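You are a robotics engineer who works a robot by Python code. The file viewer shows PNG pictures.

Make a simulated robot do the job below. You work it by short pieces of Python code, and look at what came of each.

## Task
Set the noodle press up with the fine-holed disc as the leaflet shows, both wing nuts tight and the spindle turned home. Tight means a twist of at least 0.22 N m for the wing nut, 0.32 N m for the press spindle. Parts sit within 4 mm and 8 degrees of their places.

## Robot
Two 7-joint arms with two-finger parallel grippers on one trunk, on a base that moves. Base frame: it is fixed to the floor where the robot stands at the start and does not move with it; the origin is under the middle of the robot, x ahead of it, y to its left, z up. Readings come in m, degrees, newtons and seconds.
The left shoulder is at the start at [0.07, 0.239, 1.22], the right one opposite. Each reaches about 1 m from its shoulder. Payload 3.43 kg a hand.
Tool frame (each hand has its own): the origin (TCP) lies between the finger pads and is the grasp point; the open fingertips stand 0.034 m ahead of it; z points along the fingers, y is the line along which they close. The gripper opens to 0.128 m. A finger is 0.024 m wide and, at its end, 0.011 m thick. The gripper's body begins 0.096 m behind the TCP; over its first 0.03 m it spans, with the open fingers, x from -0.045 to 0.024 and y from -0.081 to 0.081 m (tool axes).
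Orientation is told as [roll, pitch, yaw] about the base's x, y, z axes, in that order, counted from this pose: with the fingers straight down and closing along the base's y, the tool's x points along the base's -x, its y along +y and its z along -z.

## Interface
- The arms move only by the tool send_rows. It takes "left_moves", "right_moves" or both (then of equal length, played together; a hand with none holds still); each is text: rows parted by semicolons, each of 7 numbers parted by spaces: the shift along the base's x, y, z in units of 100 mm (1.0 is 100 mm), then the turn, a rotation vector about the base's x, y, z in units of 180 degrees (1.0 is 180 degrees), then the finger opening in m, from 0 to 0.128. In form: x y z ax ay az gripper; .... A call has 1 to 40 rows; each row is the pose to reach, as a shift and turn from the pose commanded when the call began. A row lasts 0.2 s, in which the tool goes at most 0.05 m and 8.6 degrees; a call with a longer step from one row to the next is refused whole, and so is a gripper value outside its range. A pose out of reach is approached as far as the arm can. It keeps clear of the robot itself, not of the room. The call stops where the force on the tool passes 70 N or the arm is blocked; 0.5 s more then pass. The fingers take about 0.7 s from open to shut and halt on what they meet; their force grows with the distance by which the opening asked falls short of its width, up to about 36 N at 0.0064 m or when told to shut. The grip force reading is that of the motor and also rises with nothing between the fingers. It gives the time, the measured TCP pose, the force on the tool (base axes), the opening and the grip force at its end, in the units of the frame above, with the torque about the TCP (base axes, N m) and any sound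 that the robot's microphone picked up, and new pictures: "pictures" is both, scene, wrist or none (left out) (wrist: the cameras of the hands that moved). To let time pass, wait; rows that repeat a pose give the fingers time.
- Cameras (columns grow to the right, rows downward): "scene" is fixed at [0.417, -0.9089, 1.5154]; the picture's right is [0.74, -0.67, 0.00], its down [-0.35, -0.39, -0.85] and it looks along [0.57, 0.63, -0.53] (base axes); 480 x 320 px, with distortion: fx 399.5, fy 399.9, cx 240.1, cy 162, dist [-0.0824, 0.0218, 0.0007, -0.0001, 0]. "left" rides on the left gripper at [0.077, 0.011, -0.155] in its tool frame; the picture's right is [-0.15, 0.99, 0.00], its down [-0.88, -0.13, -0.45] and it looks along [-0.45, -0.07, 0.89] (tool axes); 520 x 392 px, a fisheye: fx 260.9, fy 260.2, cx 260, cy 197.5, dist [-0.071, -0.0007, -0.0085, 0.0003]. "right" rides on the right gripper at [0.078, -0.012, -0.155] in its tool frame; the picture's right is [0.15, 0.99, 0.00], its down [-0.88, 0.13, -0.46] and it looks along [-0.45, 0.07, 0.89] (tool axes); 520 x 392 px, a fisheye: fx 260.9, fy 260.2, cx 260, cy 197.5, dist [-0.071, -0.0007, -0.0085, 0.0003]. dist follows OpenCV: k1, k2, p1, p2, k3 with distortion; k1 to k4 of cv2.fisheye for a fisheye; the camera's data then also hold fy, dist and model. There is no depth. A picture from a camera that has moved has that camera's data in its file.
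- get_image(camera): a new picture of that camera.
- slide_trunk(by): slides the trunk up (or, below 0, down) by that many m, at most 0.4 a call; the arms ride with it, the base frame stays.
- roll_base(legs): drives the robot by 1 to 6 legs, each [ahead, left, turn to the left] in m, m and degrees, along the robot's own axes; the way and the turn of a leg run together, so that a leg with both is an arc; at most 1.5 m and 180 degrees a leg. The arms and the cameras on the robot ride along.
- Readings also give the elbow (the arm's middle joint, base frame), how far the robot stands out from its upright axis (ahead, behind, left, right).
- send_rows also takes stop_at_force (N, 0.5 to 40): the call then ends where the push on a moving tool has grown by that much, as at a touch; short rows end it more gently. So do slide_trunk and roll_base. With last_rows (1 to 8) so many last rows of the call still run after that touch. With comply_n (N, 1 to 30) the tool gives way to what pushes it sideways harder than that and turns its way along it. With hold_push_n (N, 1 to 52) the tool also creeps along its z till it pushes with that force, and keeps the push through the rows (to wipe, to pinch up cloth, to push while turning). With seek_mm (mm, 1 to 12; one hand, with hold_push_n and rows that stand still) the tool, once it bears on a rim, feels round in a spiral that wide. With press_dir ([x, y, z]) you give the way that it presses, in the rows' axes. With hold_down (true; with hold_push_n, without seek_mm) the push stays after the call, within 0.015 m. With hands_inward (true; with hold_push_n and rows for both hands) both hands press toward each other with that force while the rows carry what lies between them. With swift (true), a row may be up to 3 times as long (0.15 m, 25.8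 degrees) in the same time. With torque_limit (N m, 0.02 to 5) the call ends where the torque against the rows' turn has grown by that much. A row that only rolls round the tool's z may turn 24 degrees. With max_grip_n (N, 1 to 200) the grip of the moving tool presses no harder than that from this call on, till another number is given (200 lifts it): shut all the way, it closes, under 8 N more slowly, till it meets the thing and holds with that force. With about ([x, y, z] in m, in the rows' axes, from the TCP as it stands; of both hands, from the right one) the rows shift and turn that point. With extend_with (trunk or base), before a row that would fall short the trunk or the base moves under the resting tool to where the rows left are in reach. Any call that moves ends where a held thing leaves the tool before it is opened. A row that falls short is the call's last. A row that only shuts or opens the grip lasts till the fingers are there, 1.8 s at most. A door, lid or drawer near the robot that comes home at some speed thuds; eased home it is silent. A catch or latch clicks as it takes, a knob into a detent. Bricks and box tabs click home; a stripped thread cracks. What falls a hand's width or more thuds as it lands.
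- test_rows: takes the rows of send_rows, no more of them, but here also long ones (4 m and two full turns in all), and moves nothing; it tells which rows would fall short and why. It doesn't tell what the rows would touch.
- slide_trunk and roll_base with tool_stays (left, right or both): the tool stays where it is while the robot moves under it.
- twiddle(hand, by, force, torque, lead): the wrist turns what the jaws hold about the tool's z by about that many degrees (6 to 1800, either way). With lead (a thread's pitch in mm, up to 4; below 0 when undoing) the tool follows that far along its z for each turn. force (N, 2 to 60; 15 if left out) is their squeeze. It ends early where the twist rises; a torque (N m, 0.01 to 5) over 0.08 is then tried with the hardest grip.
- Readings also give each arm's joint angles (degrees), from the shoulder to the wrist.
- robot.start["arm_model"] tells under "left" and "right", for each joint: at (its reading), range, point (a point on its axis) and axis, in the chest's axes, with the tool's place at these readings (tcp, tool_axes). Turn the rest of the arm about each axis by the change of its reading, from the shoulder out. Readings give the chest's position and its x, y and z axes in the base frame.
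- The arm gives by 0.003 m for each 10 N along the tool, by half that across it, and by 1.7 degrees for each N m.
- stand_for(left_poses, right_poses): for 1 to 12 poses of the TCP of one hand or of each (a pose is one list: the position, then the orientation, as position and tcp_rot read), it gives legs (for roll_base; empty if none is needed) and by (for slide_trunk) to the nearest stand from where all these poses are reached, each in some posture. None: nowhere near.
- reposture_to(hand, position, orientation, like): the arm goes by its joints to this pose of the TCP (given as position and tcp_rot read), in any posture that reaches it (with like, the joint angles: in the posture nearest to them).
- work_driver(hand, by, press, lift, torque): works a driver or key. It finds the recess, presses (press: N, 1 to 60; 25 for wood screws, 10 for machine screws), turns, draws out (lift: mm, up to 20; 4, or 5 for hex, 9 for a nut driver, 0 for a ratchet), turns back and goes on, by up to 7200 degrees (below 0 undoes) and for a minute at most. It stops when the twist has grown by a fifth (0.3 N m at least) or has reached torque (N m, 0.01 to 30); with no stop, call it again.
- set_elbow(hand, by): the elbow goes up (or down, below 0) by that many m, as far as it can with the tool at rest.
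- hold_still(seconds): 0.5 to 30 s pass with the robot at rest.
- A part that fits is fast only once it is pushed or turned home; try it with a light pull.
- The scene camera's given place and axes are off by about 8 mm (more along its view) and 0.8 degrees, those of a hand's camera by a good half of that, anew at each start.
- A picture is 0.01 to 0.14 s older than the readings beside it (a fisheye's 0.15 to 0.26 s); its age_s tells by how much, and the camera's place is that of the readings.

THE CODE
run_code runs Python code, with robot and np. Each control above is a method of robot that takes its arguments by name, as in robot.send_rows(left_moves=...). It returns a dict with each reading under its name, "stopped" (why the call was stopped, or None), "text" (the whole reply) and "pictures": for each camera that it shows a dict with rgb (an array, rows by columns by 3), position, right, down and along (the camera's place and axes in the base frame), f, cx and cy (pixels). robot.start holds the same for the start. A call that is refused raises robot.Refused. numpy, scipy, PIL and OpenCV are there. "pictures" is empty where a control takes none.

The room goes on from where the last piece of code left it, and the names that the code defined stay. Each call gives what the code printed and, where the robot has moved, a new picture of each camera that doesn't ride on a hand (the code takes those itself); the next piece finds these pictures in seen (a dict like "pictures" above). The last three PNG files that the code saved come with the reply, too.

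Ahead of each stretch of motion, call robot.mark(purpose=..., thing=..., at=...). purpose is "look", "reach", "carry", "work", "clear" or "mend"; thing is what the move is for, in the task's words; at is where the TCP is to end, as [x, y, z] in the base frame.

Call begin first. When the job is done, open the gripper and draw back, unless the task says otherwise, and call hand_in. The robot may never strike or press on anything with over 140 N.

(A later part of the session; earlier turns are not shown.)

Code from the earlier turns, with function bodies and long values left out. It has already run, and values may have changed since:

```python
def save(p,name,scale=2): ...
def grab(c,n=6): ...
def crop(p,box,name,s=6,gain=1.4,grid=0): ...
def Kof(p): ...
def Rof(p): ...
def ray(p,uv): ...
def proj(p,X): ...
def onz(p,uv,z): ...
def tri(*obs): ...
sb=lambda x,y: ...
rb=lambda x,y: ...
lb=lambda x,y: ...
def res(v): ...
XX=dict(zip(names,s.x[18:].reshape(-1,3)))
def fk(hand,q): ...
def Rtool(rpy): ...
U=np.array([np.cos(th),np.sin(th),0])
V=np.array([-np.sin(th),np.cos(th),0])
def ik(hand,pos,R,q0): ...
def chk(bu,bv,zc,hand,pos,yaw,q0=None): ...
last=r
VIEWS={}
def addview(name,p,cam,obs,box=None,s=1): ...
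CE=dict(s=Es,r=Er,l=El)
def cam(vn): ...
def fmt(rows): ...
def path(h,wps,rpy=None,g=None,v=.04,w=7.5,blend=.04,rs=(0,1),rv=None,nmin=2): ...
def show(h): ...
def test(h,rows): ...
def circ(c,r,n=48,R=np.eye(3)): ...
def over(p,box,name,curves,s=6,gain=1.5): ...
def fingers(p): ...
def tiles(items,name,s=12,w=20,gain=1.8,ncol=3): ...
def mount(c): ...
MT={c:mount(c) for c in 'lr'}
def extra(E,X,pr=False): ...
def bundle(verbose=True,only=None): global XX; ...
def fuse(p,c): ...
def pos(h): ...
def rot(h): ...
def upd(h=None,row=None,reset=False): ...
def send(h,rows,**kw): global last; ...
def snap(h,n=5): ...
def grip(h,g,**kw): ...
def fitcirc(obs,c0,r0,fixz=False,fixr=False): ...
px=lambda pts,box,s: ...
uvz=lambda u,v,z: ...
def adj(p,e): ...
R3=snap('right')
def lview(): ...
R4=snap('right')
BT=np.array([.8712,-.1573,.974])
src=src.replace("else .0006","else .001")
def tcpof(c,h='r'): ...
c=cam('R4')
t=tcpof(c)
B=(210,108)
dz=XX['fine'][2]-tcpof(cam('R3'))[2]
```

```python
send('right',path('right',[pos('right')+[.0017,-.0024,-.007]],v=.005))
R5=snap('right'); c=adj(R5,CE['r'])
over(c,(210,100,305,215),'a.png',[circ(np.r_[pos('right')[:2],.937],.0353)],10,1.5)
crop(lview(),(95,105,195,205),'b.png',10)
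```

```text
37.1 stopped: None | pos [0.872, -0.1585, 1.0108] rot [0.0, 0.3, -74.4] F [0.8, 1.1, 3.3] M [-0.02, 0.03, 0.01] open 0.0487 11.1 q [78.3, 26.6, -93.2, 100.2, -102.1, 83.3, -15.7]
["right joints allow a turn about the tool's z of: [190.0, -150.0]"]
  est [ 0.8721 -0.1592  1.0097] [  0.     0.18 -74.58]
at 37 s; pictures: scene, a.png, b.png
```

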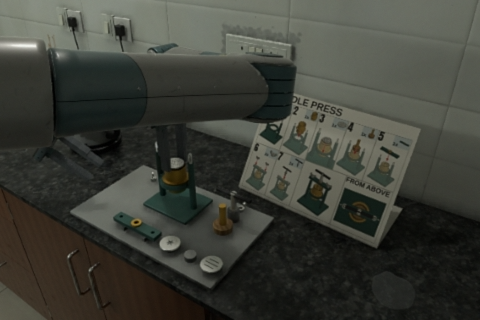

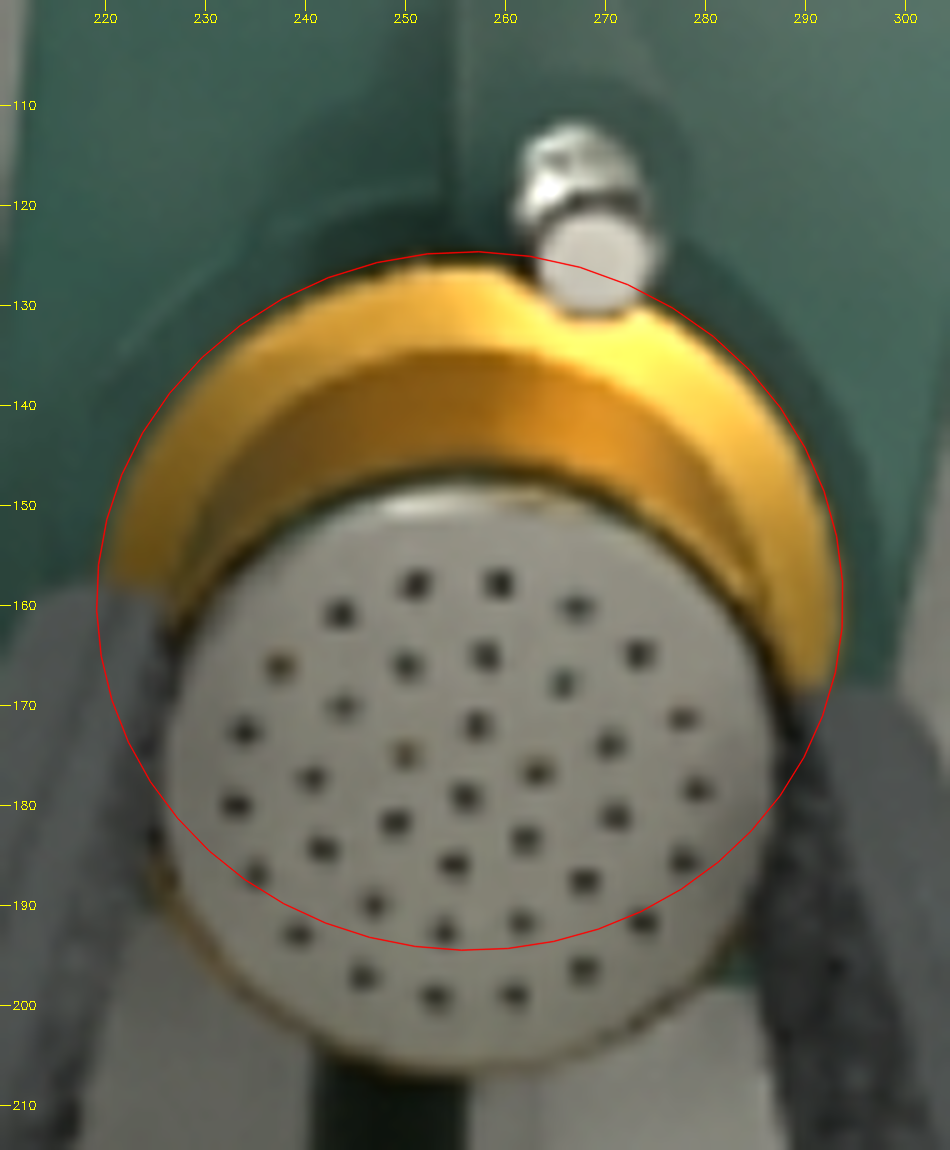

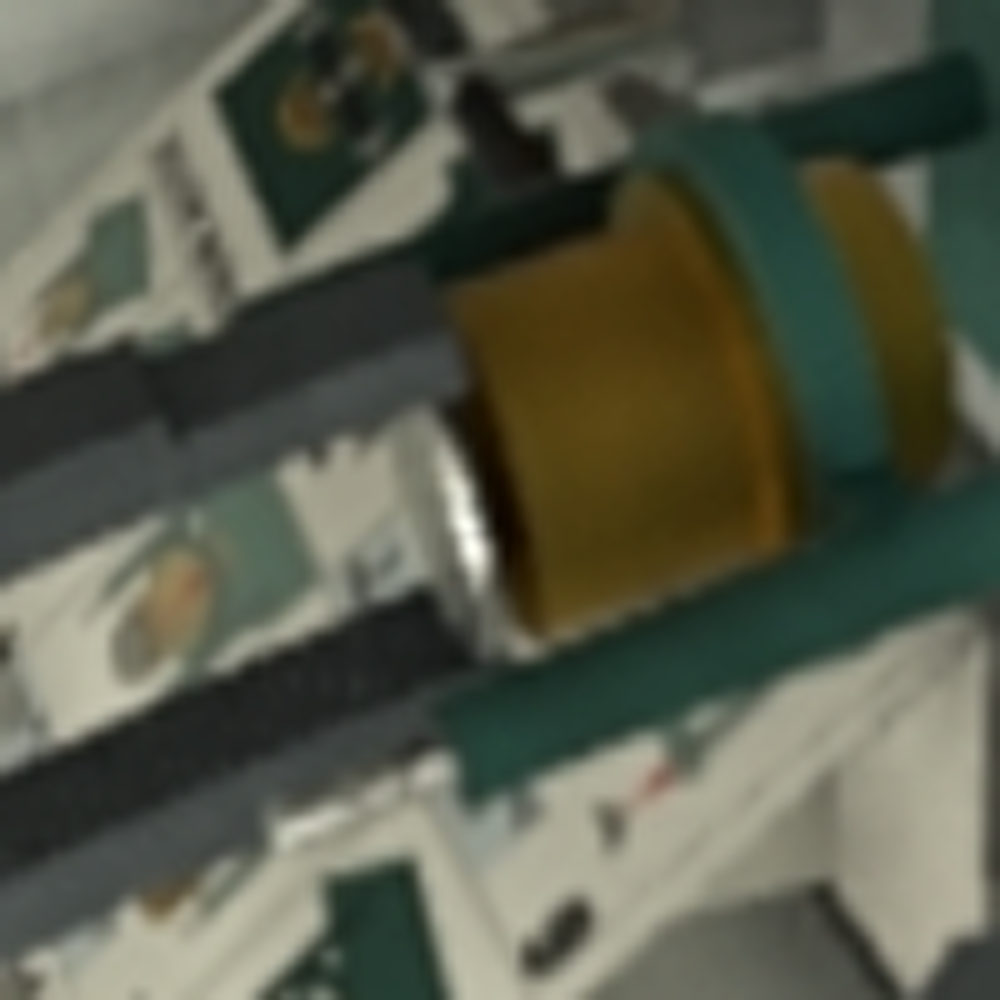

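```python
grip('right',.058)
R6=snap('right'); c=adj(R6,CE['r'])
over(c,(210,100,305,215),'a.png',[circ(np.r_[pos('right')[:2],.911],.0243)],10,2.5)
crop(lview(),(115,75,255,205),'b.png',7)
```

```text
37.8 stopped: None | pos [0.8724, -0.1581, 1.0108] rot [-0.1, 0.2, -74.4] F [0.3, -0.8, 0.4] M [-0.03, -0.01, 0.01] open 0.0577 0.0 q [78.3, 26.5, -93.2, 100.1, -102.0, 83.5, -15.7]
['left_mean force: [-0.04, -0.44, 0.44]', 'right_mean force: [-0.36, -0.3, 0.36]', "right joints allow a turn about the tool's z of: [190.0, -150.0]"]
  est [ 0.8722 -0.1588  1.01  ] [ -0.03   0.16 -74.47]
at 38 s; pictures: scene, a.png, b.png
```

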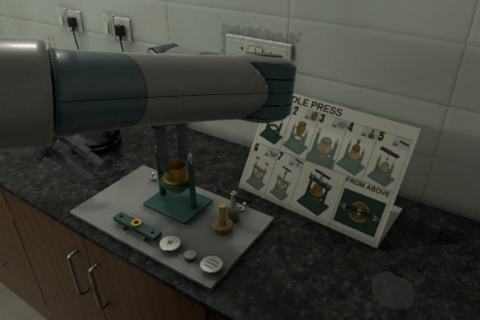

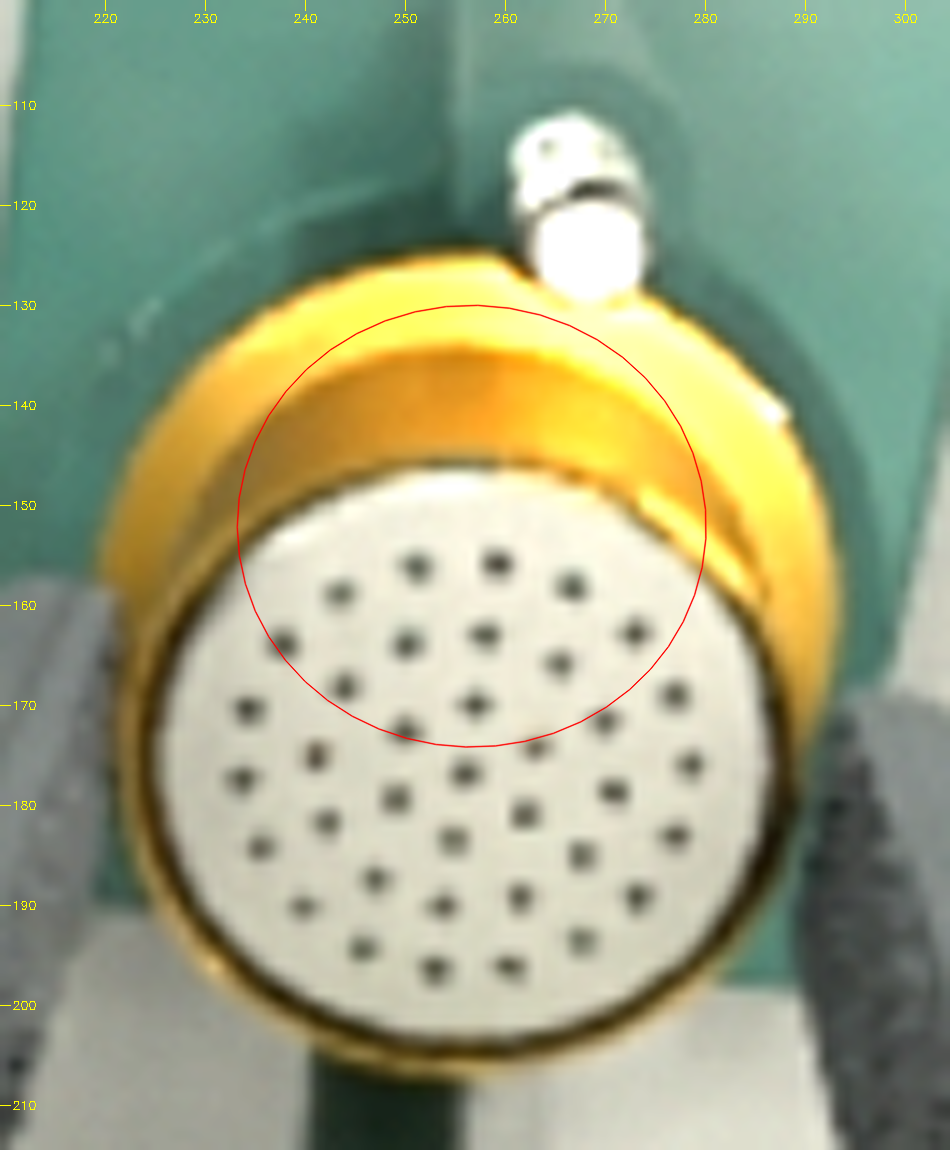

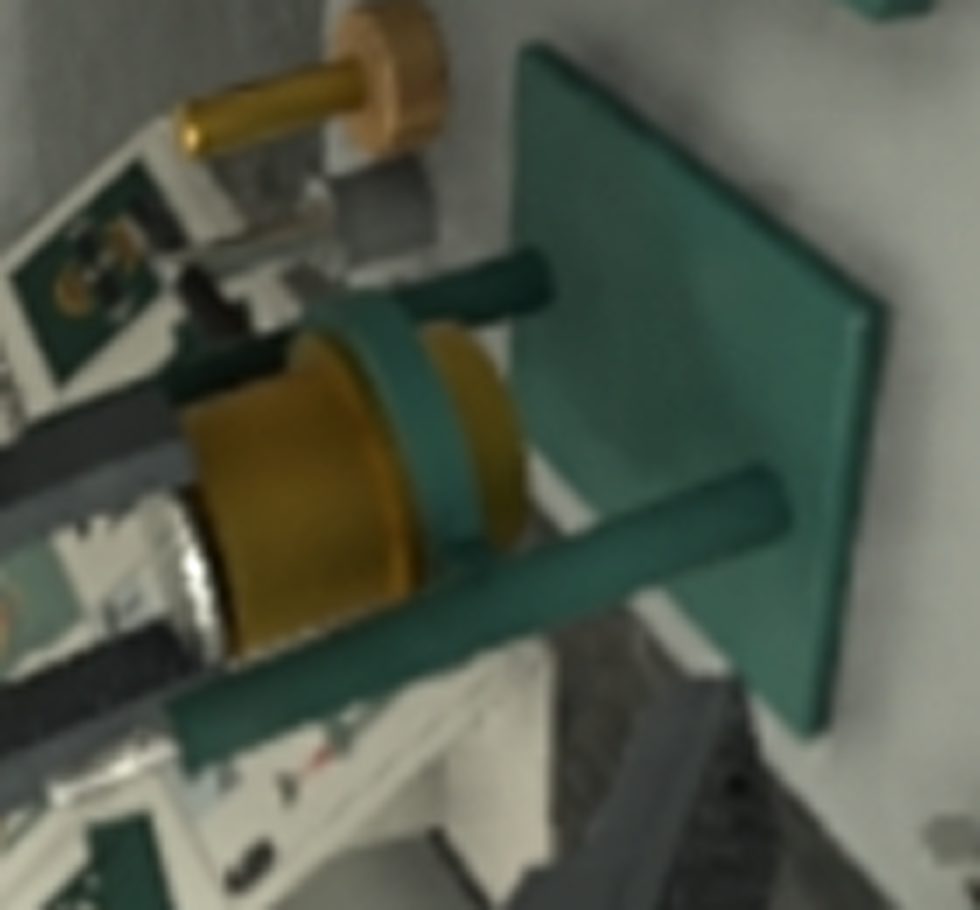

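```python
import time
time.sleep(.5)
R6=snap('right'); c=adj(R6,CE['r'])
over(c,(210,100,305,215),'a.png',[circ(np.r_[pos('right')[:2],.911],.0243)],10,2.5)
print(robot.get_image(camera='right')['text'])
```

```text
taken
at 38 s; pictures: a.png
```

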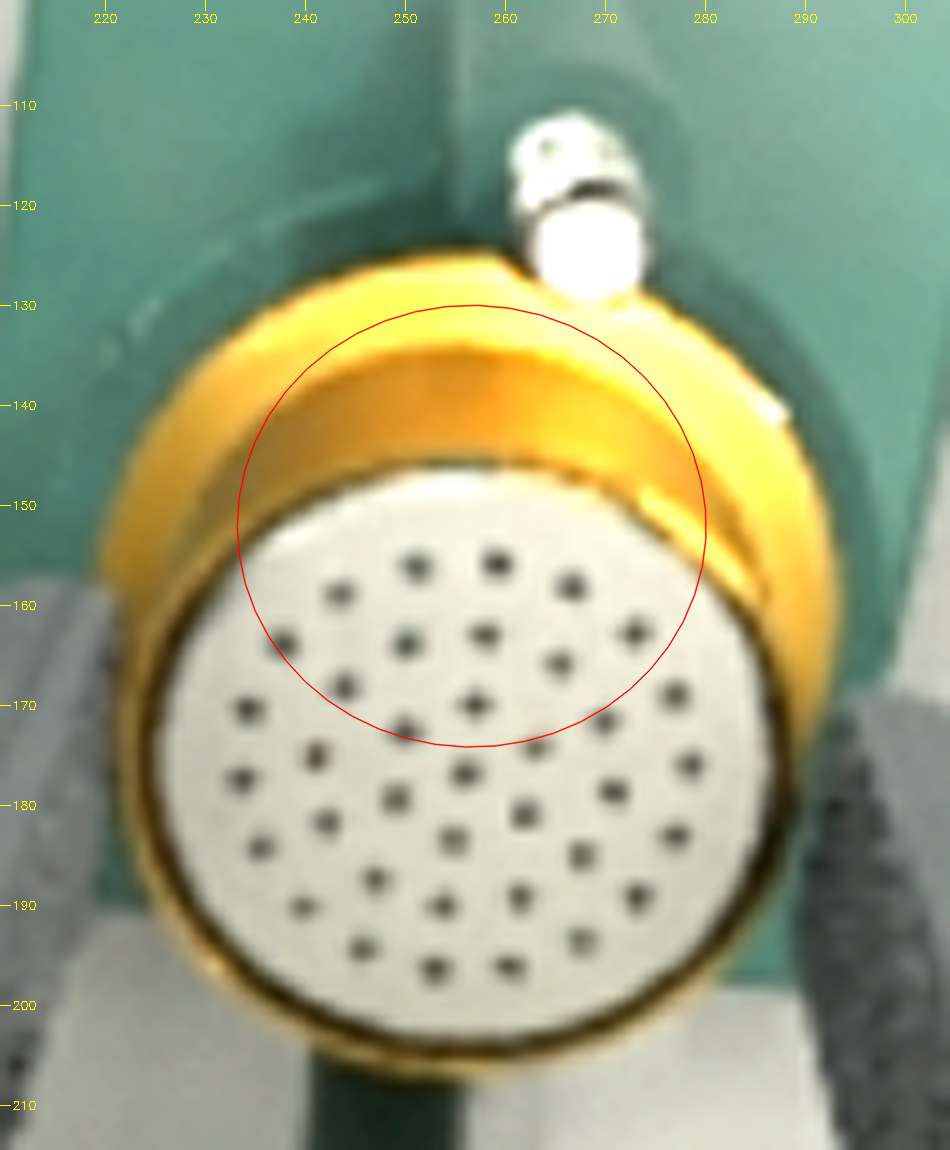

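```python
pl=XX['plT']
robot.mark(purpose="reach",thing="plunger",at=[pl[0],pl[1],.945])
p=pos('right')
send('right',path('right',[[p[0],p[1],1.085],uvz(.792,-.46,1.085)],[0,0,-74.8],.03,v=.03,blend=.02,rs=(.3,1)))
R7=snap('right'); c=adj(R7,CE['r'])
over(c,(160,20,380,250),'a.png',[circ([.8713,-.1577,.911],.0243),circ([.8713,-.1577,.975],.0275),XX['tipL'],XX['tipR'],XX['plT']],5,1.5)
over(c,(235,55,315,135),'b.png',[circ([.8713,-.1577,.911],.0183)],10,2.5)
```

```text
40.0 stopped: None | pos [0.8852, -0.2371, 1.0844] rot [-0.1, -0.1, -74.8] F [-0.6, -0.2, -0.3] M [0.01, 0.02, 0.01] open 0.0298 0.0 q [83.5, 37.3, -89.4, 107.7, -96.0, 88.5, -19.5]
["right joints allow a turn about the tool's z of: [190.0, -150.0]"]
  est [ 0.8848 -0.2361  1.0848] [ -0.03  -0.06 -74.8 ]
at 40 s; pictures: scene, a.png, b.png
```

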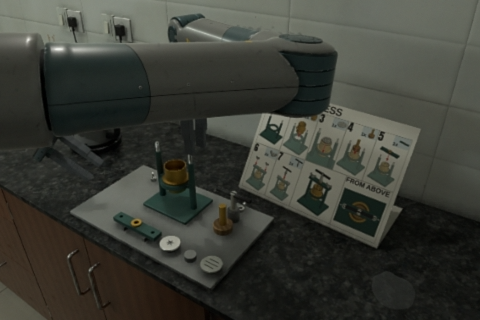

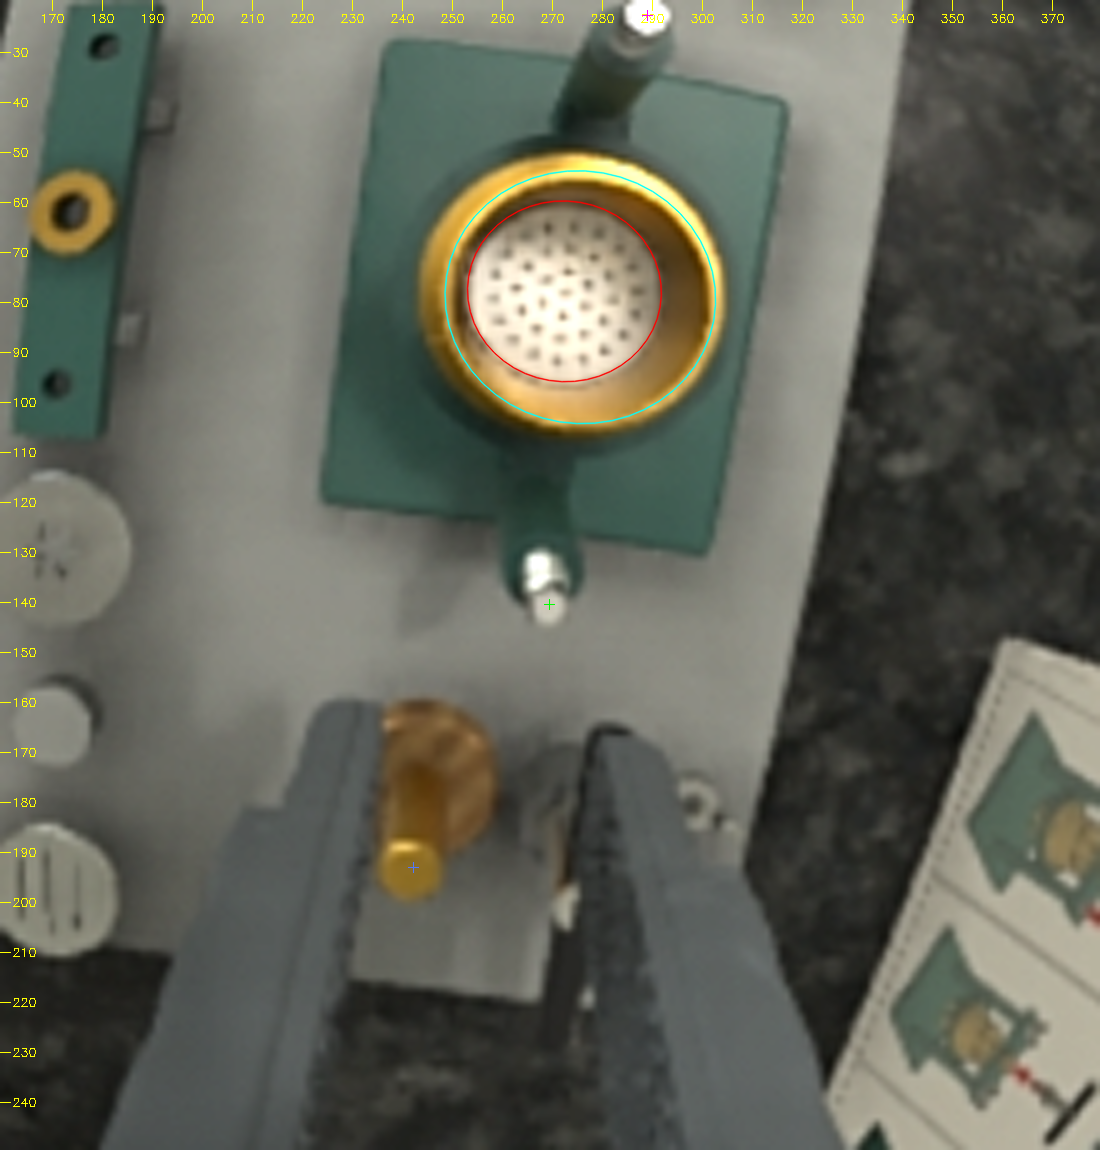

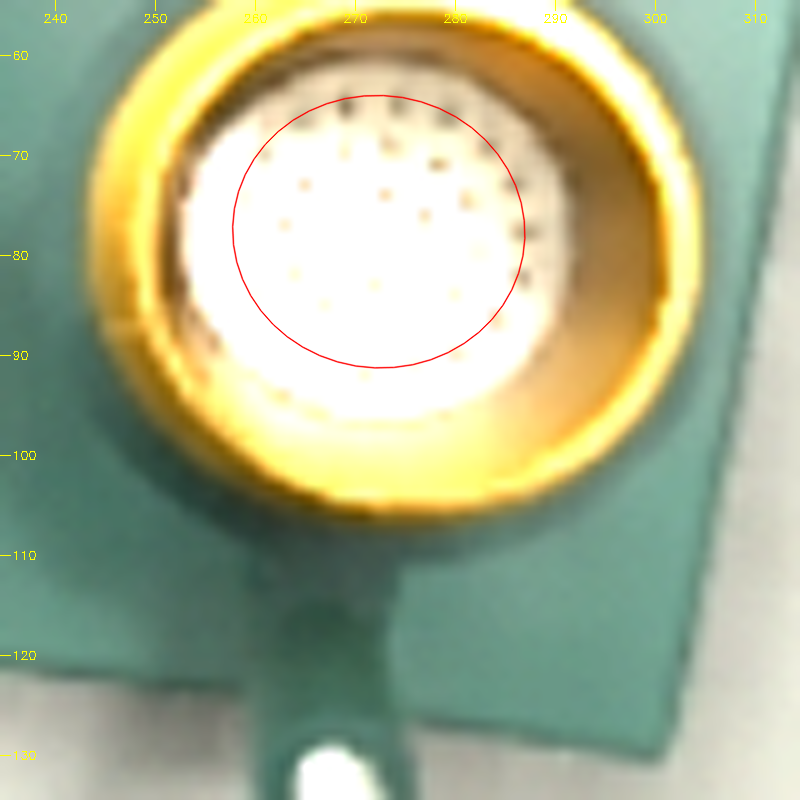

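```python
addview('R7',R7,'r',dict(bFL=(385,39),bBL=(791,100),bBR=(709,558),bFR=(319,503),tipL=(647,15),tipR=(547,607),plT=(409,871),bhL=(104,46),bhR=(57,383),bush=(70,212),nutR=(695,804)),(160,20),5)
bundle(only=['tipL','tipR','bush','bhL','bhR','nutL','nutR','plT'])
pl=XX['plT']
send('right',path('right',[[pl[0],pl[1],1.05],[pl[0],pl[1],.9455]],[0,0,-74.8],.03,v=.03,blend=.05))
R8=snap('right'); c=adj(R8,CE['r'])
over(c,(190,100,400,270),'a.png',fingers(c)+[circ(pl,.008),XX['nutR'],XX['spT']],6,1.5)
over(lview(),(105,55,205,135),'b.png',fingers(c),10)
```

```text
S rms 0.28 {} [ 0.3 -0.1 -0.   0.1 -0.1 -0.3]
R0 rms 0.2 {} [-0.6  0.1 -1.   0.1  0.   0.3]
L0 rms 0.29 {} [ 0.9  0.9  0.2 -0.  -0.2 -0.3]
R1 rms 0.27 {'bBR': array([-1., -0.])} [ 0.6  0.4  0.1 -0.1  0.5  1. ]
L1 rms 0.32 {'barrelT': array([-0.3, -0.9])} [-0.1  1.   0.6 -0.9 -0.2 -0.9]
L2 rms 0.33 {'nutL': array([-1.1, -0. ])} [-1.6 -1.3 -0.6 -0.2 -1.9  1.4]
L3 rms 0.32 {} [ 0.3 -0.7 -1.6  0.7  1.1 -0.1]
L4 rms 0.2 {} [-0.8 -0.9  0.1 -0.   0.  -0.6]
L5 rms 0.34 {} [ 0.9  0.3 -0.1  0.1  0.4 -0.2]
R2 rms 0.4 {'bFR': array([-1.3,  0.4]), 'tipR': array([ 1. , -0.6])} [-0.  -1.  -0.8 -0.5  0.2  0.7]
R3 rms 0.21 {} [-0.1  0.1 -0.5 -0.4 -0.1 -0.2]
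R4 rms 0.29 {} [-0.4 -1.7 -0.8  0.4  0.3 -1.6]
R7 rms 0.32 {} [ 0.3 -0.6  0.9  0.6 -0.5  0.4]
s [ 6.5 -1.7 -0.1  3.4 -3.4 -8.1 -1.9  0.1  0.5] [2.6 2.7 4.5 3.8 3.6 2.4 4.2 2.8 2.8]
r [ 1.7 -2.4 -4.5 -9.7  5.4 -1.1 -0.1 -1.7 -1.9] [0.4 0.4 0.9 2.5 2.7 1.6 2.4 2.2 2.2]
l [  3.4  -4.   -2.4 -10.2   1.3  -2.6  -2.8   1.4  -0.5] [0.4 0.4 0.8 2.4 2.6 1.5 1.9 2.  2. ]
tipL [ 0.8569 -0.1058  1.0244] uv 0.7992 -0.3268 [0.5 0.4 0.7]
tipR [ 0.8857 -0.2102  1.0245] uv 0.7996 -0.4351 [0.5 0.5 0.7]
bush [ 0.7325 -0.1835  0.8786] uv 0.6588 -0.3691 [0.5 0.5 0.8]
bhL [ 0.718  -0.1314  0.8725] uv 0.6584 -0.3151 [0.5 0.5 0.8]
bhR [ 0.7468 -0.2357  0.8725] uv 0.6589 -0.4232 [0.5 0.5 0.8]
nutL [ 0.8814 -0.0146  0.8587] uv 0.8468 -0.2452 [0.6 0.6 0.9]
nutR [ 0.9806 -0.2901  0.8587] uv 0.8703 -0.537 [0.7 0.6 0.9]
plT [ 0.8976 -0.3168  0.9234] uv 0.7832 -0.541 [0.6 0.6 0.9]
42.2 stopped: None | pos [0.8966, -0.3176, 0.9433] rot [0.1, -0.2, -74.8] F [0.1, 0.5, 0.2] M [0.01, -0.05, 0.01] open 0.0298 0.0 q [71.8, 44.9, -94.7, 104.0, -107.5, 76.4, -28.2]
["right joints allow a turn about the tool's z of: [210.0, -140.0]"]
  est [ 0.8973 -0.3168  0.9452] [  0.02  -0.11 -74.8 ]
at 42 s; pictures: scene, a.png, b.png
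```

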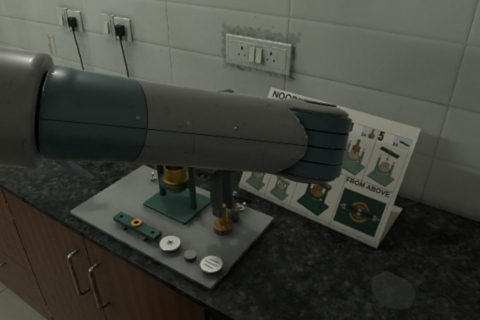

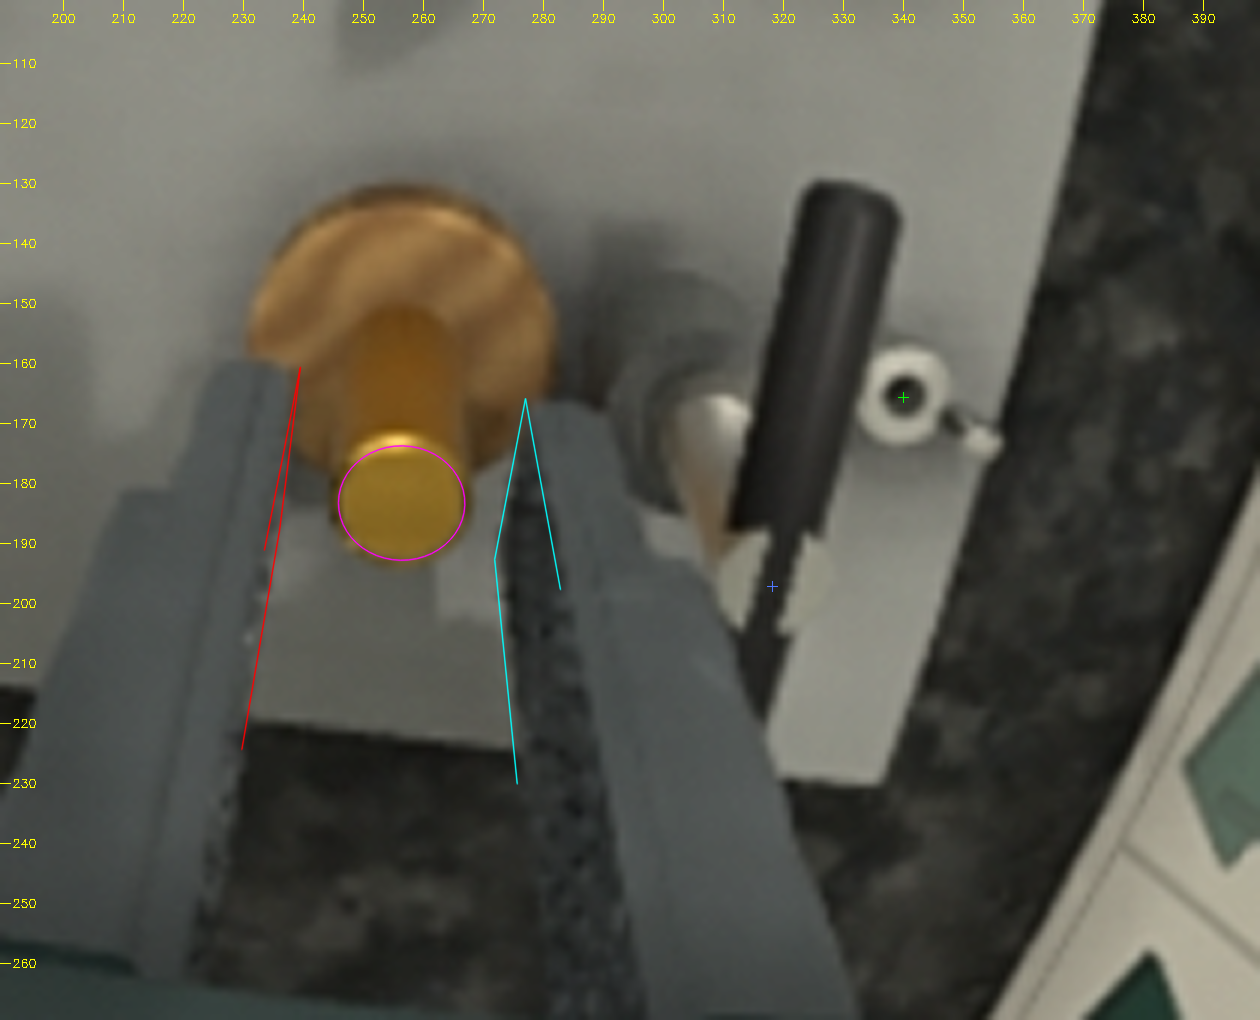

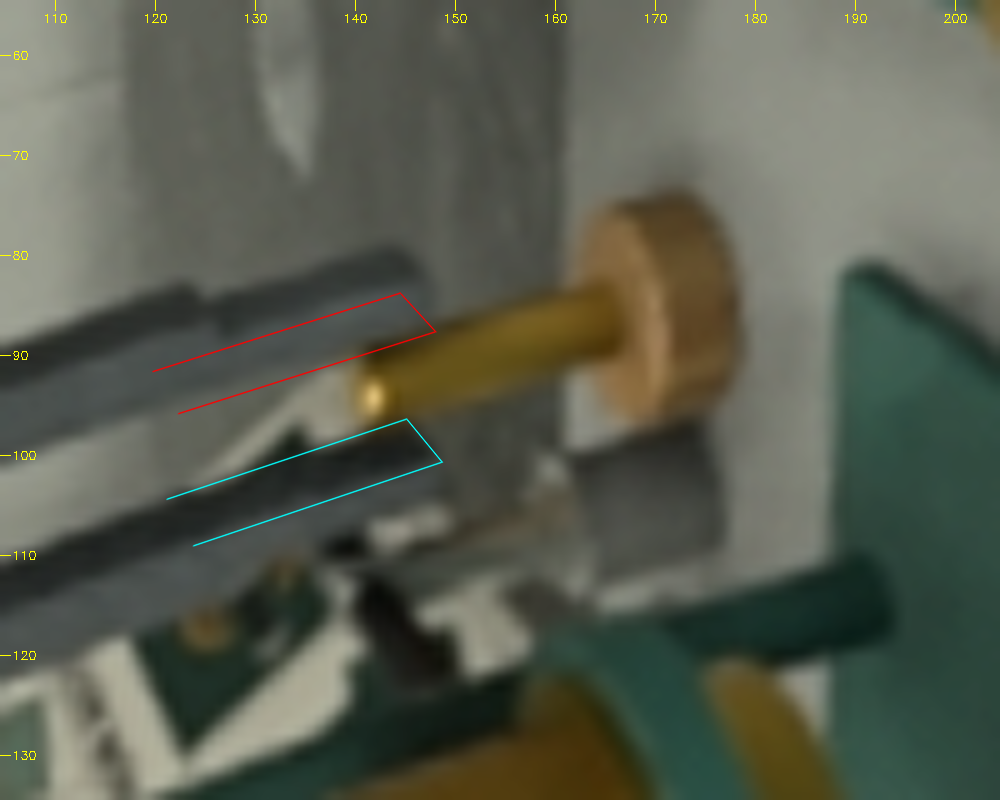

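```python
addview('R8',R8,'r',dict(plT=(401,505),nutR=(904,397),tBR=(882,788)),(190,100),6)
grip('right',0,max_grip_n=25)
if .012<last['right_opening']<.021:
    robot.mark(purpose="carry",thing="plunger",at=[.8718,-.1585,1.009])
    p=pos('right')
    send('right',path('right',[[p[0],p[1],1.155],[.8718,-.1585,1.155],[.8718,-.1585,1.081]],[0,0,-74.8],v=.03,blend=.04))
R9=snap('right'); c=adj(R9,CE['r']); p=pos('right')
over(c,(200,80,320,220),'a.png',[circ(p-[0,0,.022],.009),circ(p-[0,0,.098],.024),circ(np.r_[p[:2],.975],.0275),circ(np.r_[p[:2],.937],.0353),XX['tipL']],8,1.5)
over(lview(),(75,105,195,205),'b.png',[circ(p-[0,0,.098],.024)],9)
```

```text
43.2 stopped: None | pos [0.8967, -0.3177, 0.9432] rot [0.1, -0.2, -74.8] F [0.7, -0.2, 0.4] M [-0.02, 0.0, 0.01] open 0.0171 23.8 q [71.9, 44.8, -94.7, 103.9, -107.5, 76.5, -28.2]
['left_mean force: [0.07, 0.32, -0.03]', 'right_mean force: [0.06, -0.04, -0.18]', "right joints allow a turn about the tool's z of: [210.0, -140.0]"]
  est [ 0.8973 -0.3171  0.9452] [  0.06  -0.2  -74.8 ]
47.4 stopped: None | pos [0.8693, -0.1584, 1.079] rot [-0.1, 0.3, -74.8] F [0.1, 0.4, -0.9] M [-0.01, -0.03, 0.02] open 0.0171 24.1 q [84.0, 27.4, -90.8, 103.0, -96.1, 87.4, -14.2]
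["right joints allow a turn about the tool's z of: [190.0, -150.0]"]
  est [ 0.8714 -0.1586  1.0804] [  0.01   0.06 -74.82]
at 47 s; pictures: scene, a.png, b.png
```

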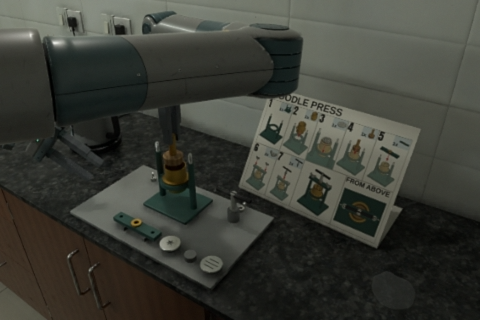

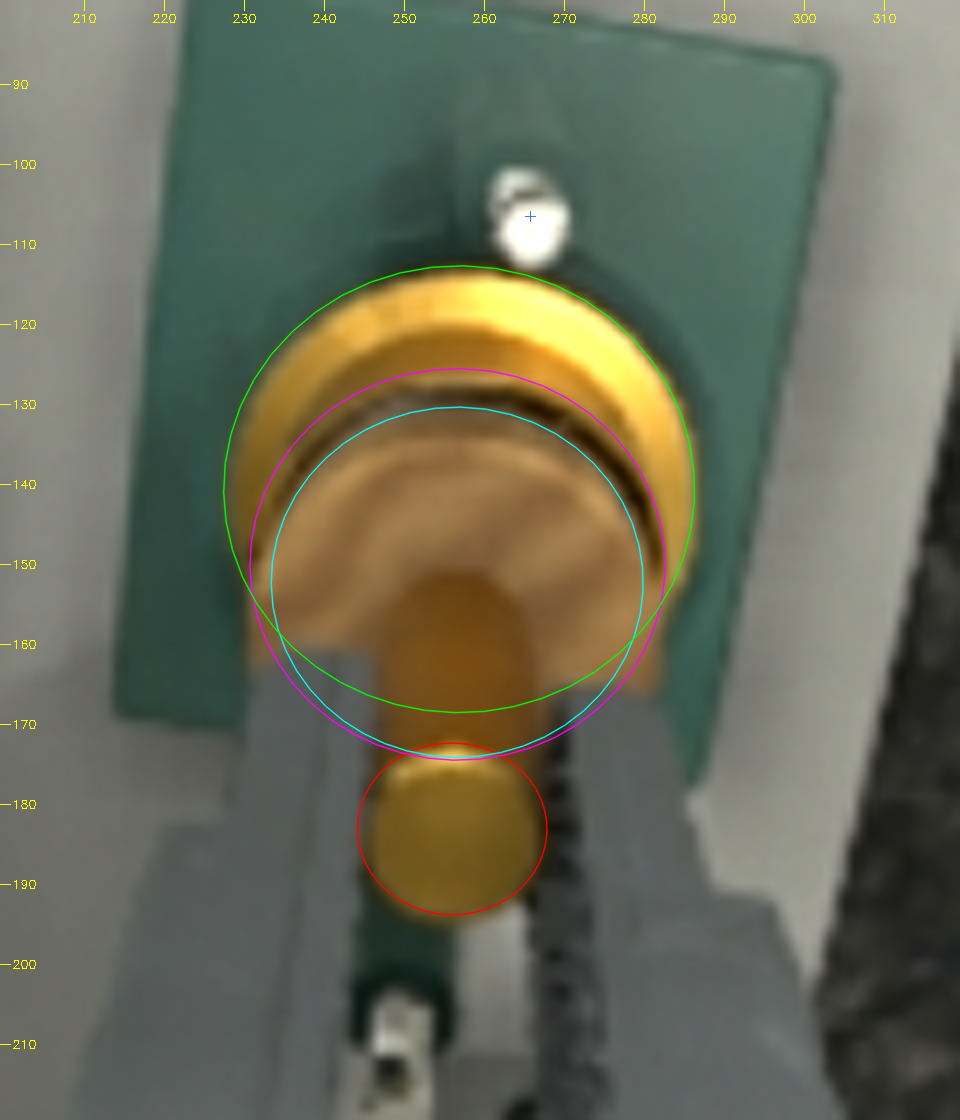

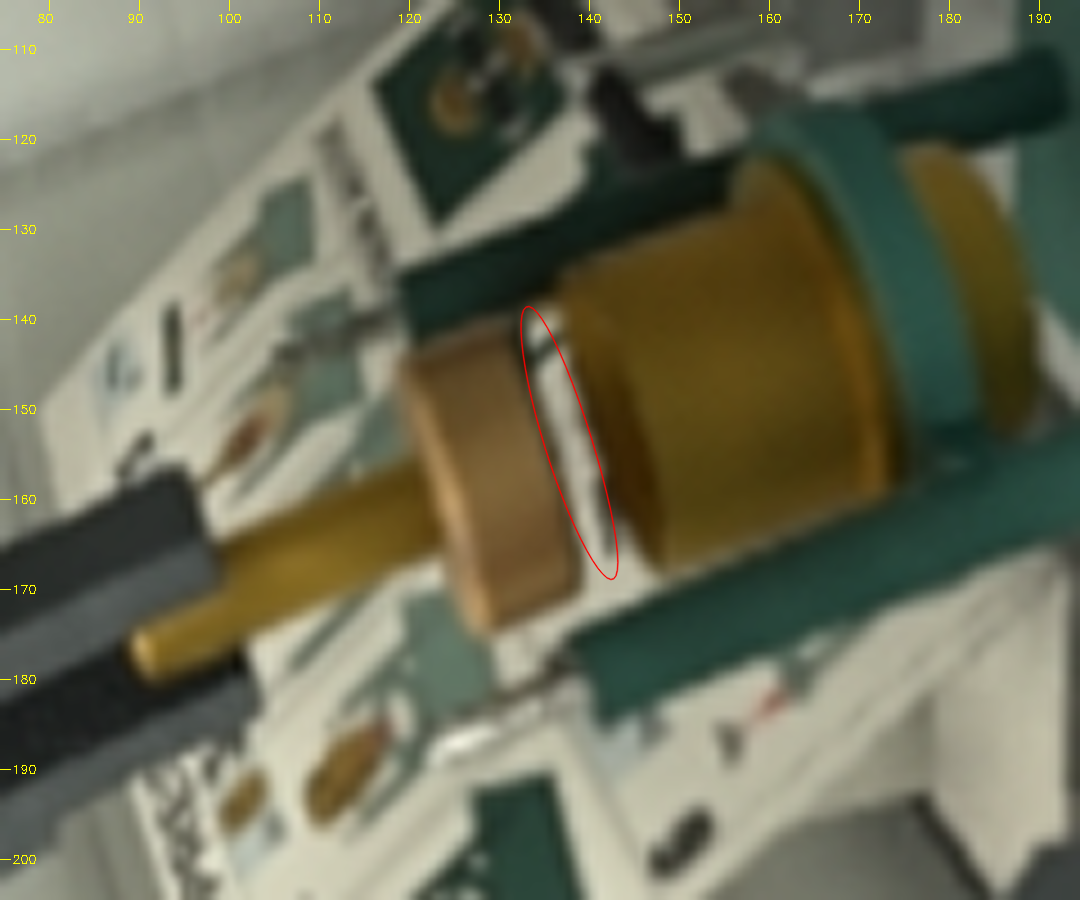

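```python
send('right',path('right',[[.8717,-.1585,1.07],[.8717,-.1585,1.002]],v=.005),stop_at_force=5)
R10=snap('right'); c=adj(R10,CE['r']); p=pos('right')
over(c,(200,100,320,230),'a.png',[circ(p-[0,0,.022],.009),XX['tipL']],8,1.5)
over(lview(),(75,105,195,205),'b.png',fingers(c),9)
```

```text
52.0 stopped: stopped in row 20 (right hand): the force on the tool changed by as much as was asked; the commanded pose now lies on the row's line, as far along as the tool got | pos [0.8731, -0.1578, 1.0065] rot [-0.2, 0.2, -74.9] F [-1.1, -0.7, 0.2] M [-0.11, 0.02, 0.01] open 0.0171 23.5 q [78.0, 26.5, -93.7, 99.6, -102.2, 82.8, -15.7]
["right joints allow a turn about the tool's z of: [190.0, -150.0]", "stopped in row 20 (right hand): the force on the tool changed by as much as was asked; the commanded pose now lies on the row's line, as far along as the tool got"]
  est [ 0.8731 -0.1579  1.007 ] [ -0.14   0.17 -74.95]
at 52 s; pictures: scene, a.png, b.png
```

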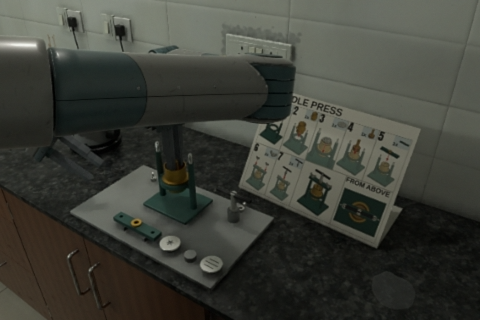

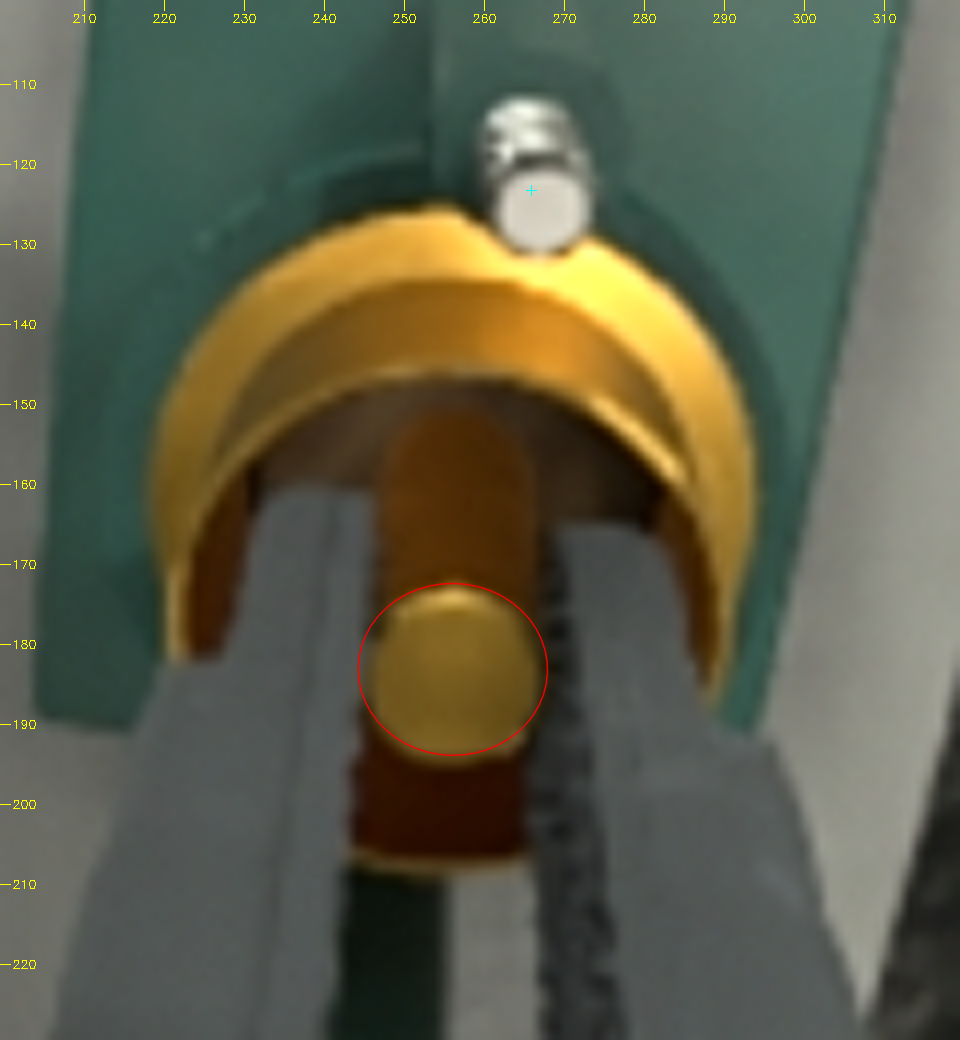

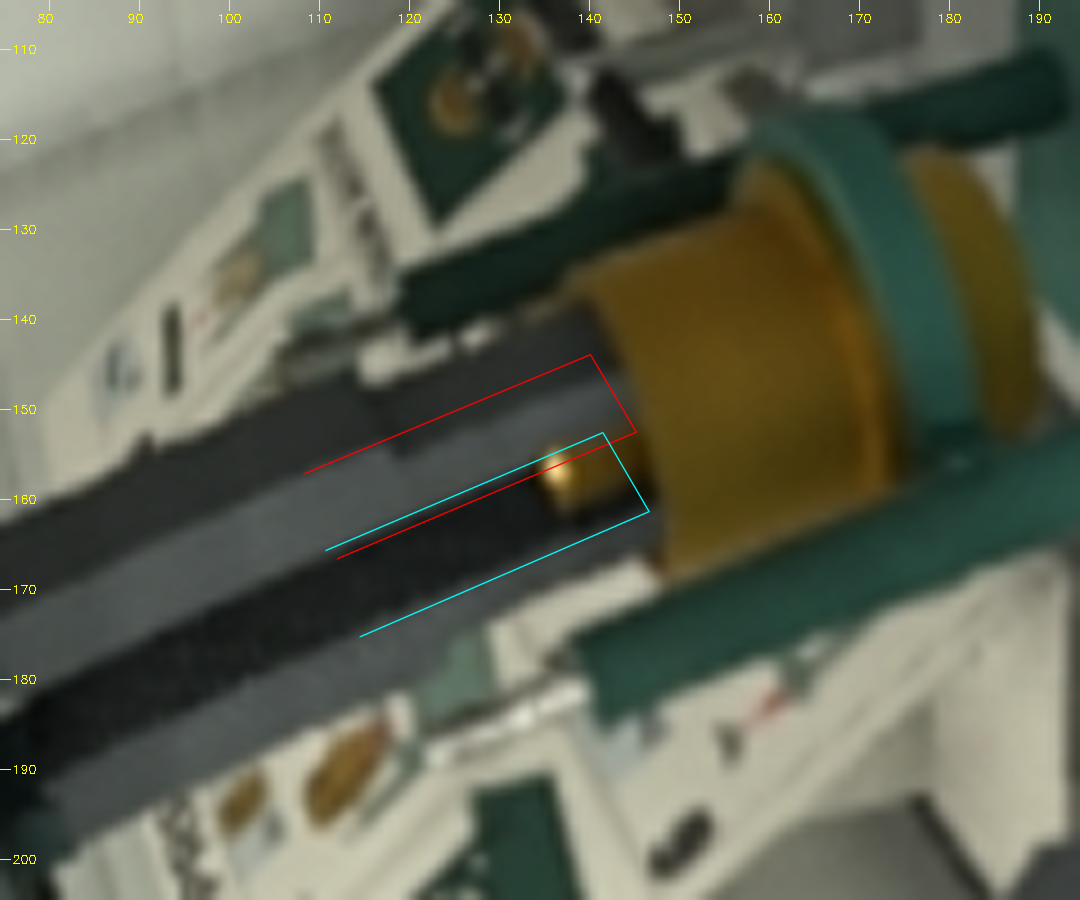

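```python
robot.mark(purpose="clear",thing="plunger",at=[.8725,-.158,1.04])
grip('right',.022)
cb=(XX['bhL']+XX['bhR'])/2; p=pos('right')
robot.mark(purpose="reach",thing="crossbar",at=[cb[0],cb[1],.891])
def settle(rows): return np.vstack([rows,rows[-1:]])
send('right',path('right',[[p[0],p[1],1.055],[cb[0],cb[1],1.03],[cb[0],cb[1],.891]],[0,0,-74.6],.05,v=.03,blend=.035,rs=(.15,.7)))
R11=snap('right'); c=adj(R11,CE['r']); p=pos('right')
over(c,(170,50,350,270),'a.png',fingers(c)+[XX['bhL'],XX['bhR'],XX['bush']],5,1.4)
```

```text
52.5 stopped: None | pos [0.8727, -0.158, 1.0066] rot [-0.2, 0.2, -74.9] F [0.5, -0.5, -0.9] M [-0.02, -0.03, -0.03] open 0.0221 0.1 q [78.0, 26.5, -93.7, 99.7, -102.2, 82.8, -15.6]
['left_mean force: [-0.24, -0.23, 0.26]', 'right_mean force: [0.14, -0.17, -0.25]', "right joints allow a turn about the tool's z of: [190.0, -150.0]"]
  est [ 0.8729 -0.158   1.0071] [ -0.15   0.16 -74.95]
55.7 stopped: None | pos [0.731, -0.1828, 0.8902] rot [0.0, -0.3, -74.9] F [0.0, -0.2, 0.5] M [0.02, 0.02, 0.03] open 0.0491 0.0 q [65.5, 26.7, -102.3, 114.8, -120.4, 79.5, 3.5]
["right joints allow a turn about the tool's z of: [200.0, -200.0]"]
  est [ 0.732  -0.1833  0.8907] [  0.01  -0.1  -74.7 ]
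at 56 s; pictures: scene, a.png
```

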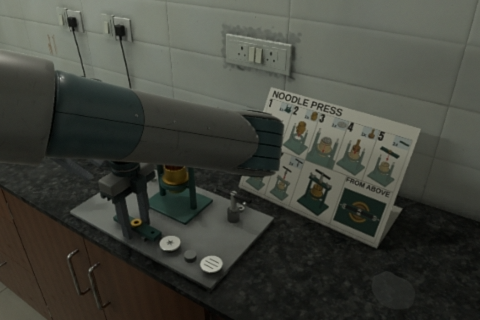

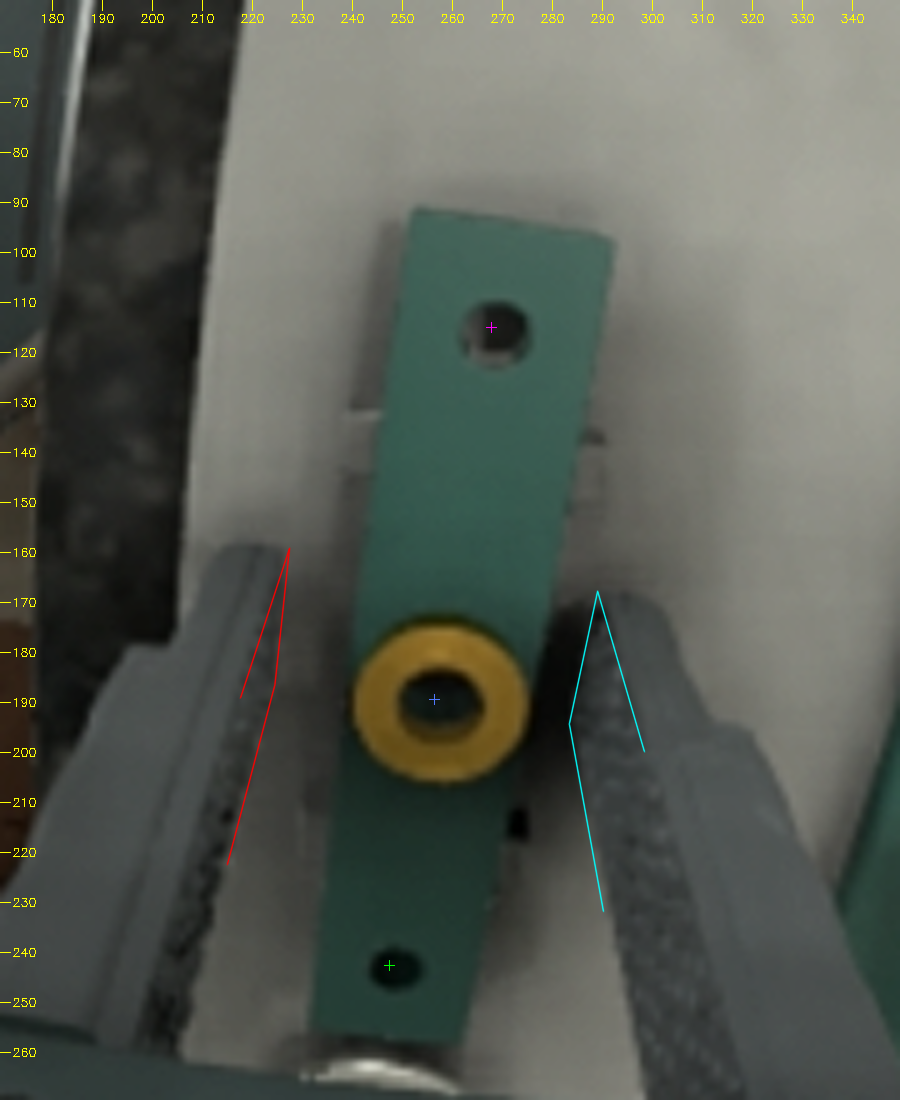

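```python
grip('right',0,max_grip_n=30)
if .02<last['right_opening']<.033:
    robot.mark(purpose="carry",thing="crossbar",at=[.8714,-.158,1.029])
    p=pos('right')
    send('right',settle(path('right',[[p[0],p[1],1.09],[.8714,-.158,1.09],[.8714,-.158,1.061]],[0,0,-74.6],v=.03,blend=.05)))
R12=snap('right'); c=adj(R12,CE['r']); p=pos('right')
over(c,(190,70,330,270),'a.png',[XX['tipL'],XX['tipR']],5,1.4)
tiles([(R12,(268,116)),(R12,(257,190)),(R12,(248,243))],'c.png',gain=1.5)
crop(lview(),(75,105,195,215),'b.png',9)
```

```text
56.9 stopped: None | pos [0.7309, -0.183, 0.8907] rot [0.2, -0.2, -74.8] F [1.0, -2.4, 2.2] M [0.12, 0.04, -0.02] open 0.0277 29.7 q [65.5, 26.7, -102.3, 114.9, -120.6, 79.5, 3.6]
['left_mean force: [-0.32, 0.39, 0.07]', 'right_mean force: [0.16, -0.49, 0.9]', "right joints allow a turn about the tool's z of: [200.0, -200.0]"]
  est [ 0.7317 -0.1832  0.8908] [  0.06  -0.18 -74.76]
60.9 stopped: None | pos [0.871, -0.158, 1.0592] rot [0.2, 0.2, -74.4] F [-0.2, -1.0, -3.2] M [-0.02, -0.03, 0.01] open 0.0278 30.2 q [82.0, 27.1, -91.2, 102.6, -98.4, 86.6, -14.7]
["right joints allow a turn about the tool's z of: [190.0, -150.0]"]
  est [ 0.8713 -0.158   1.0608] [  0.06  -0.02 -74.58]
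at 61 s; pictures: scene, a.png, c.png, b.png
```

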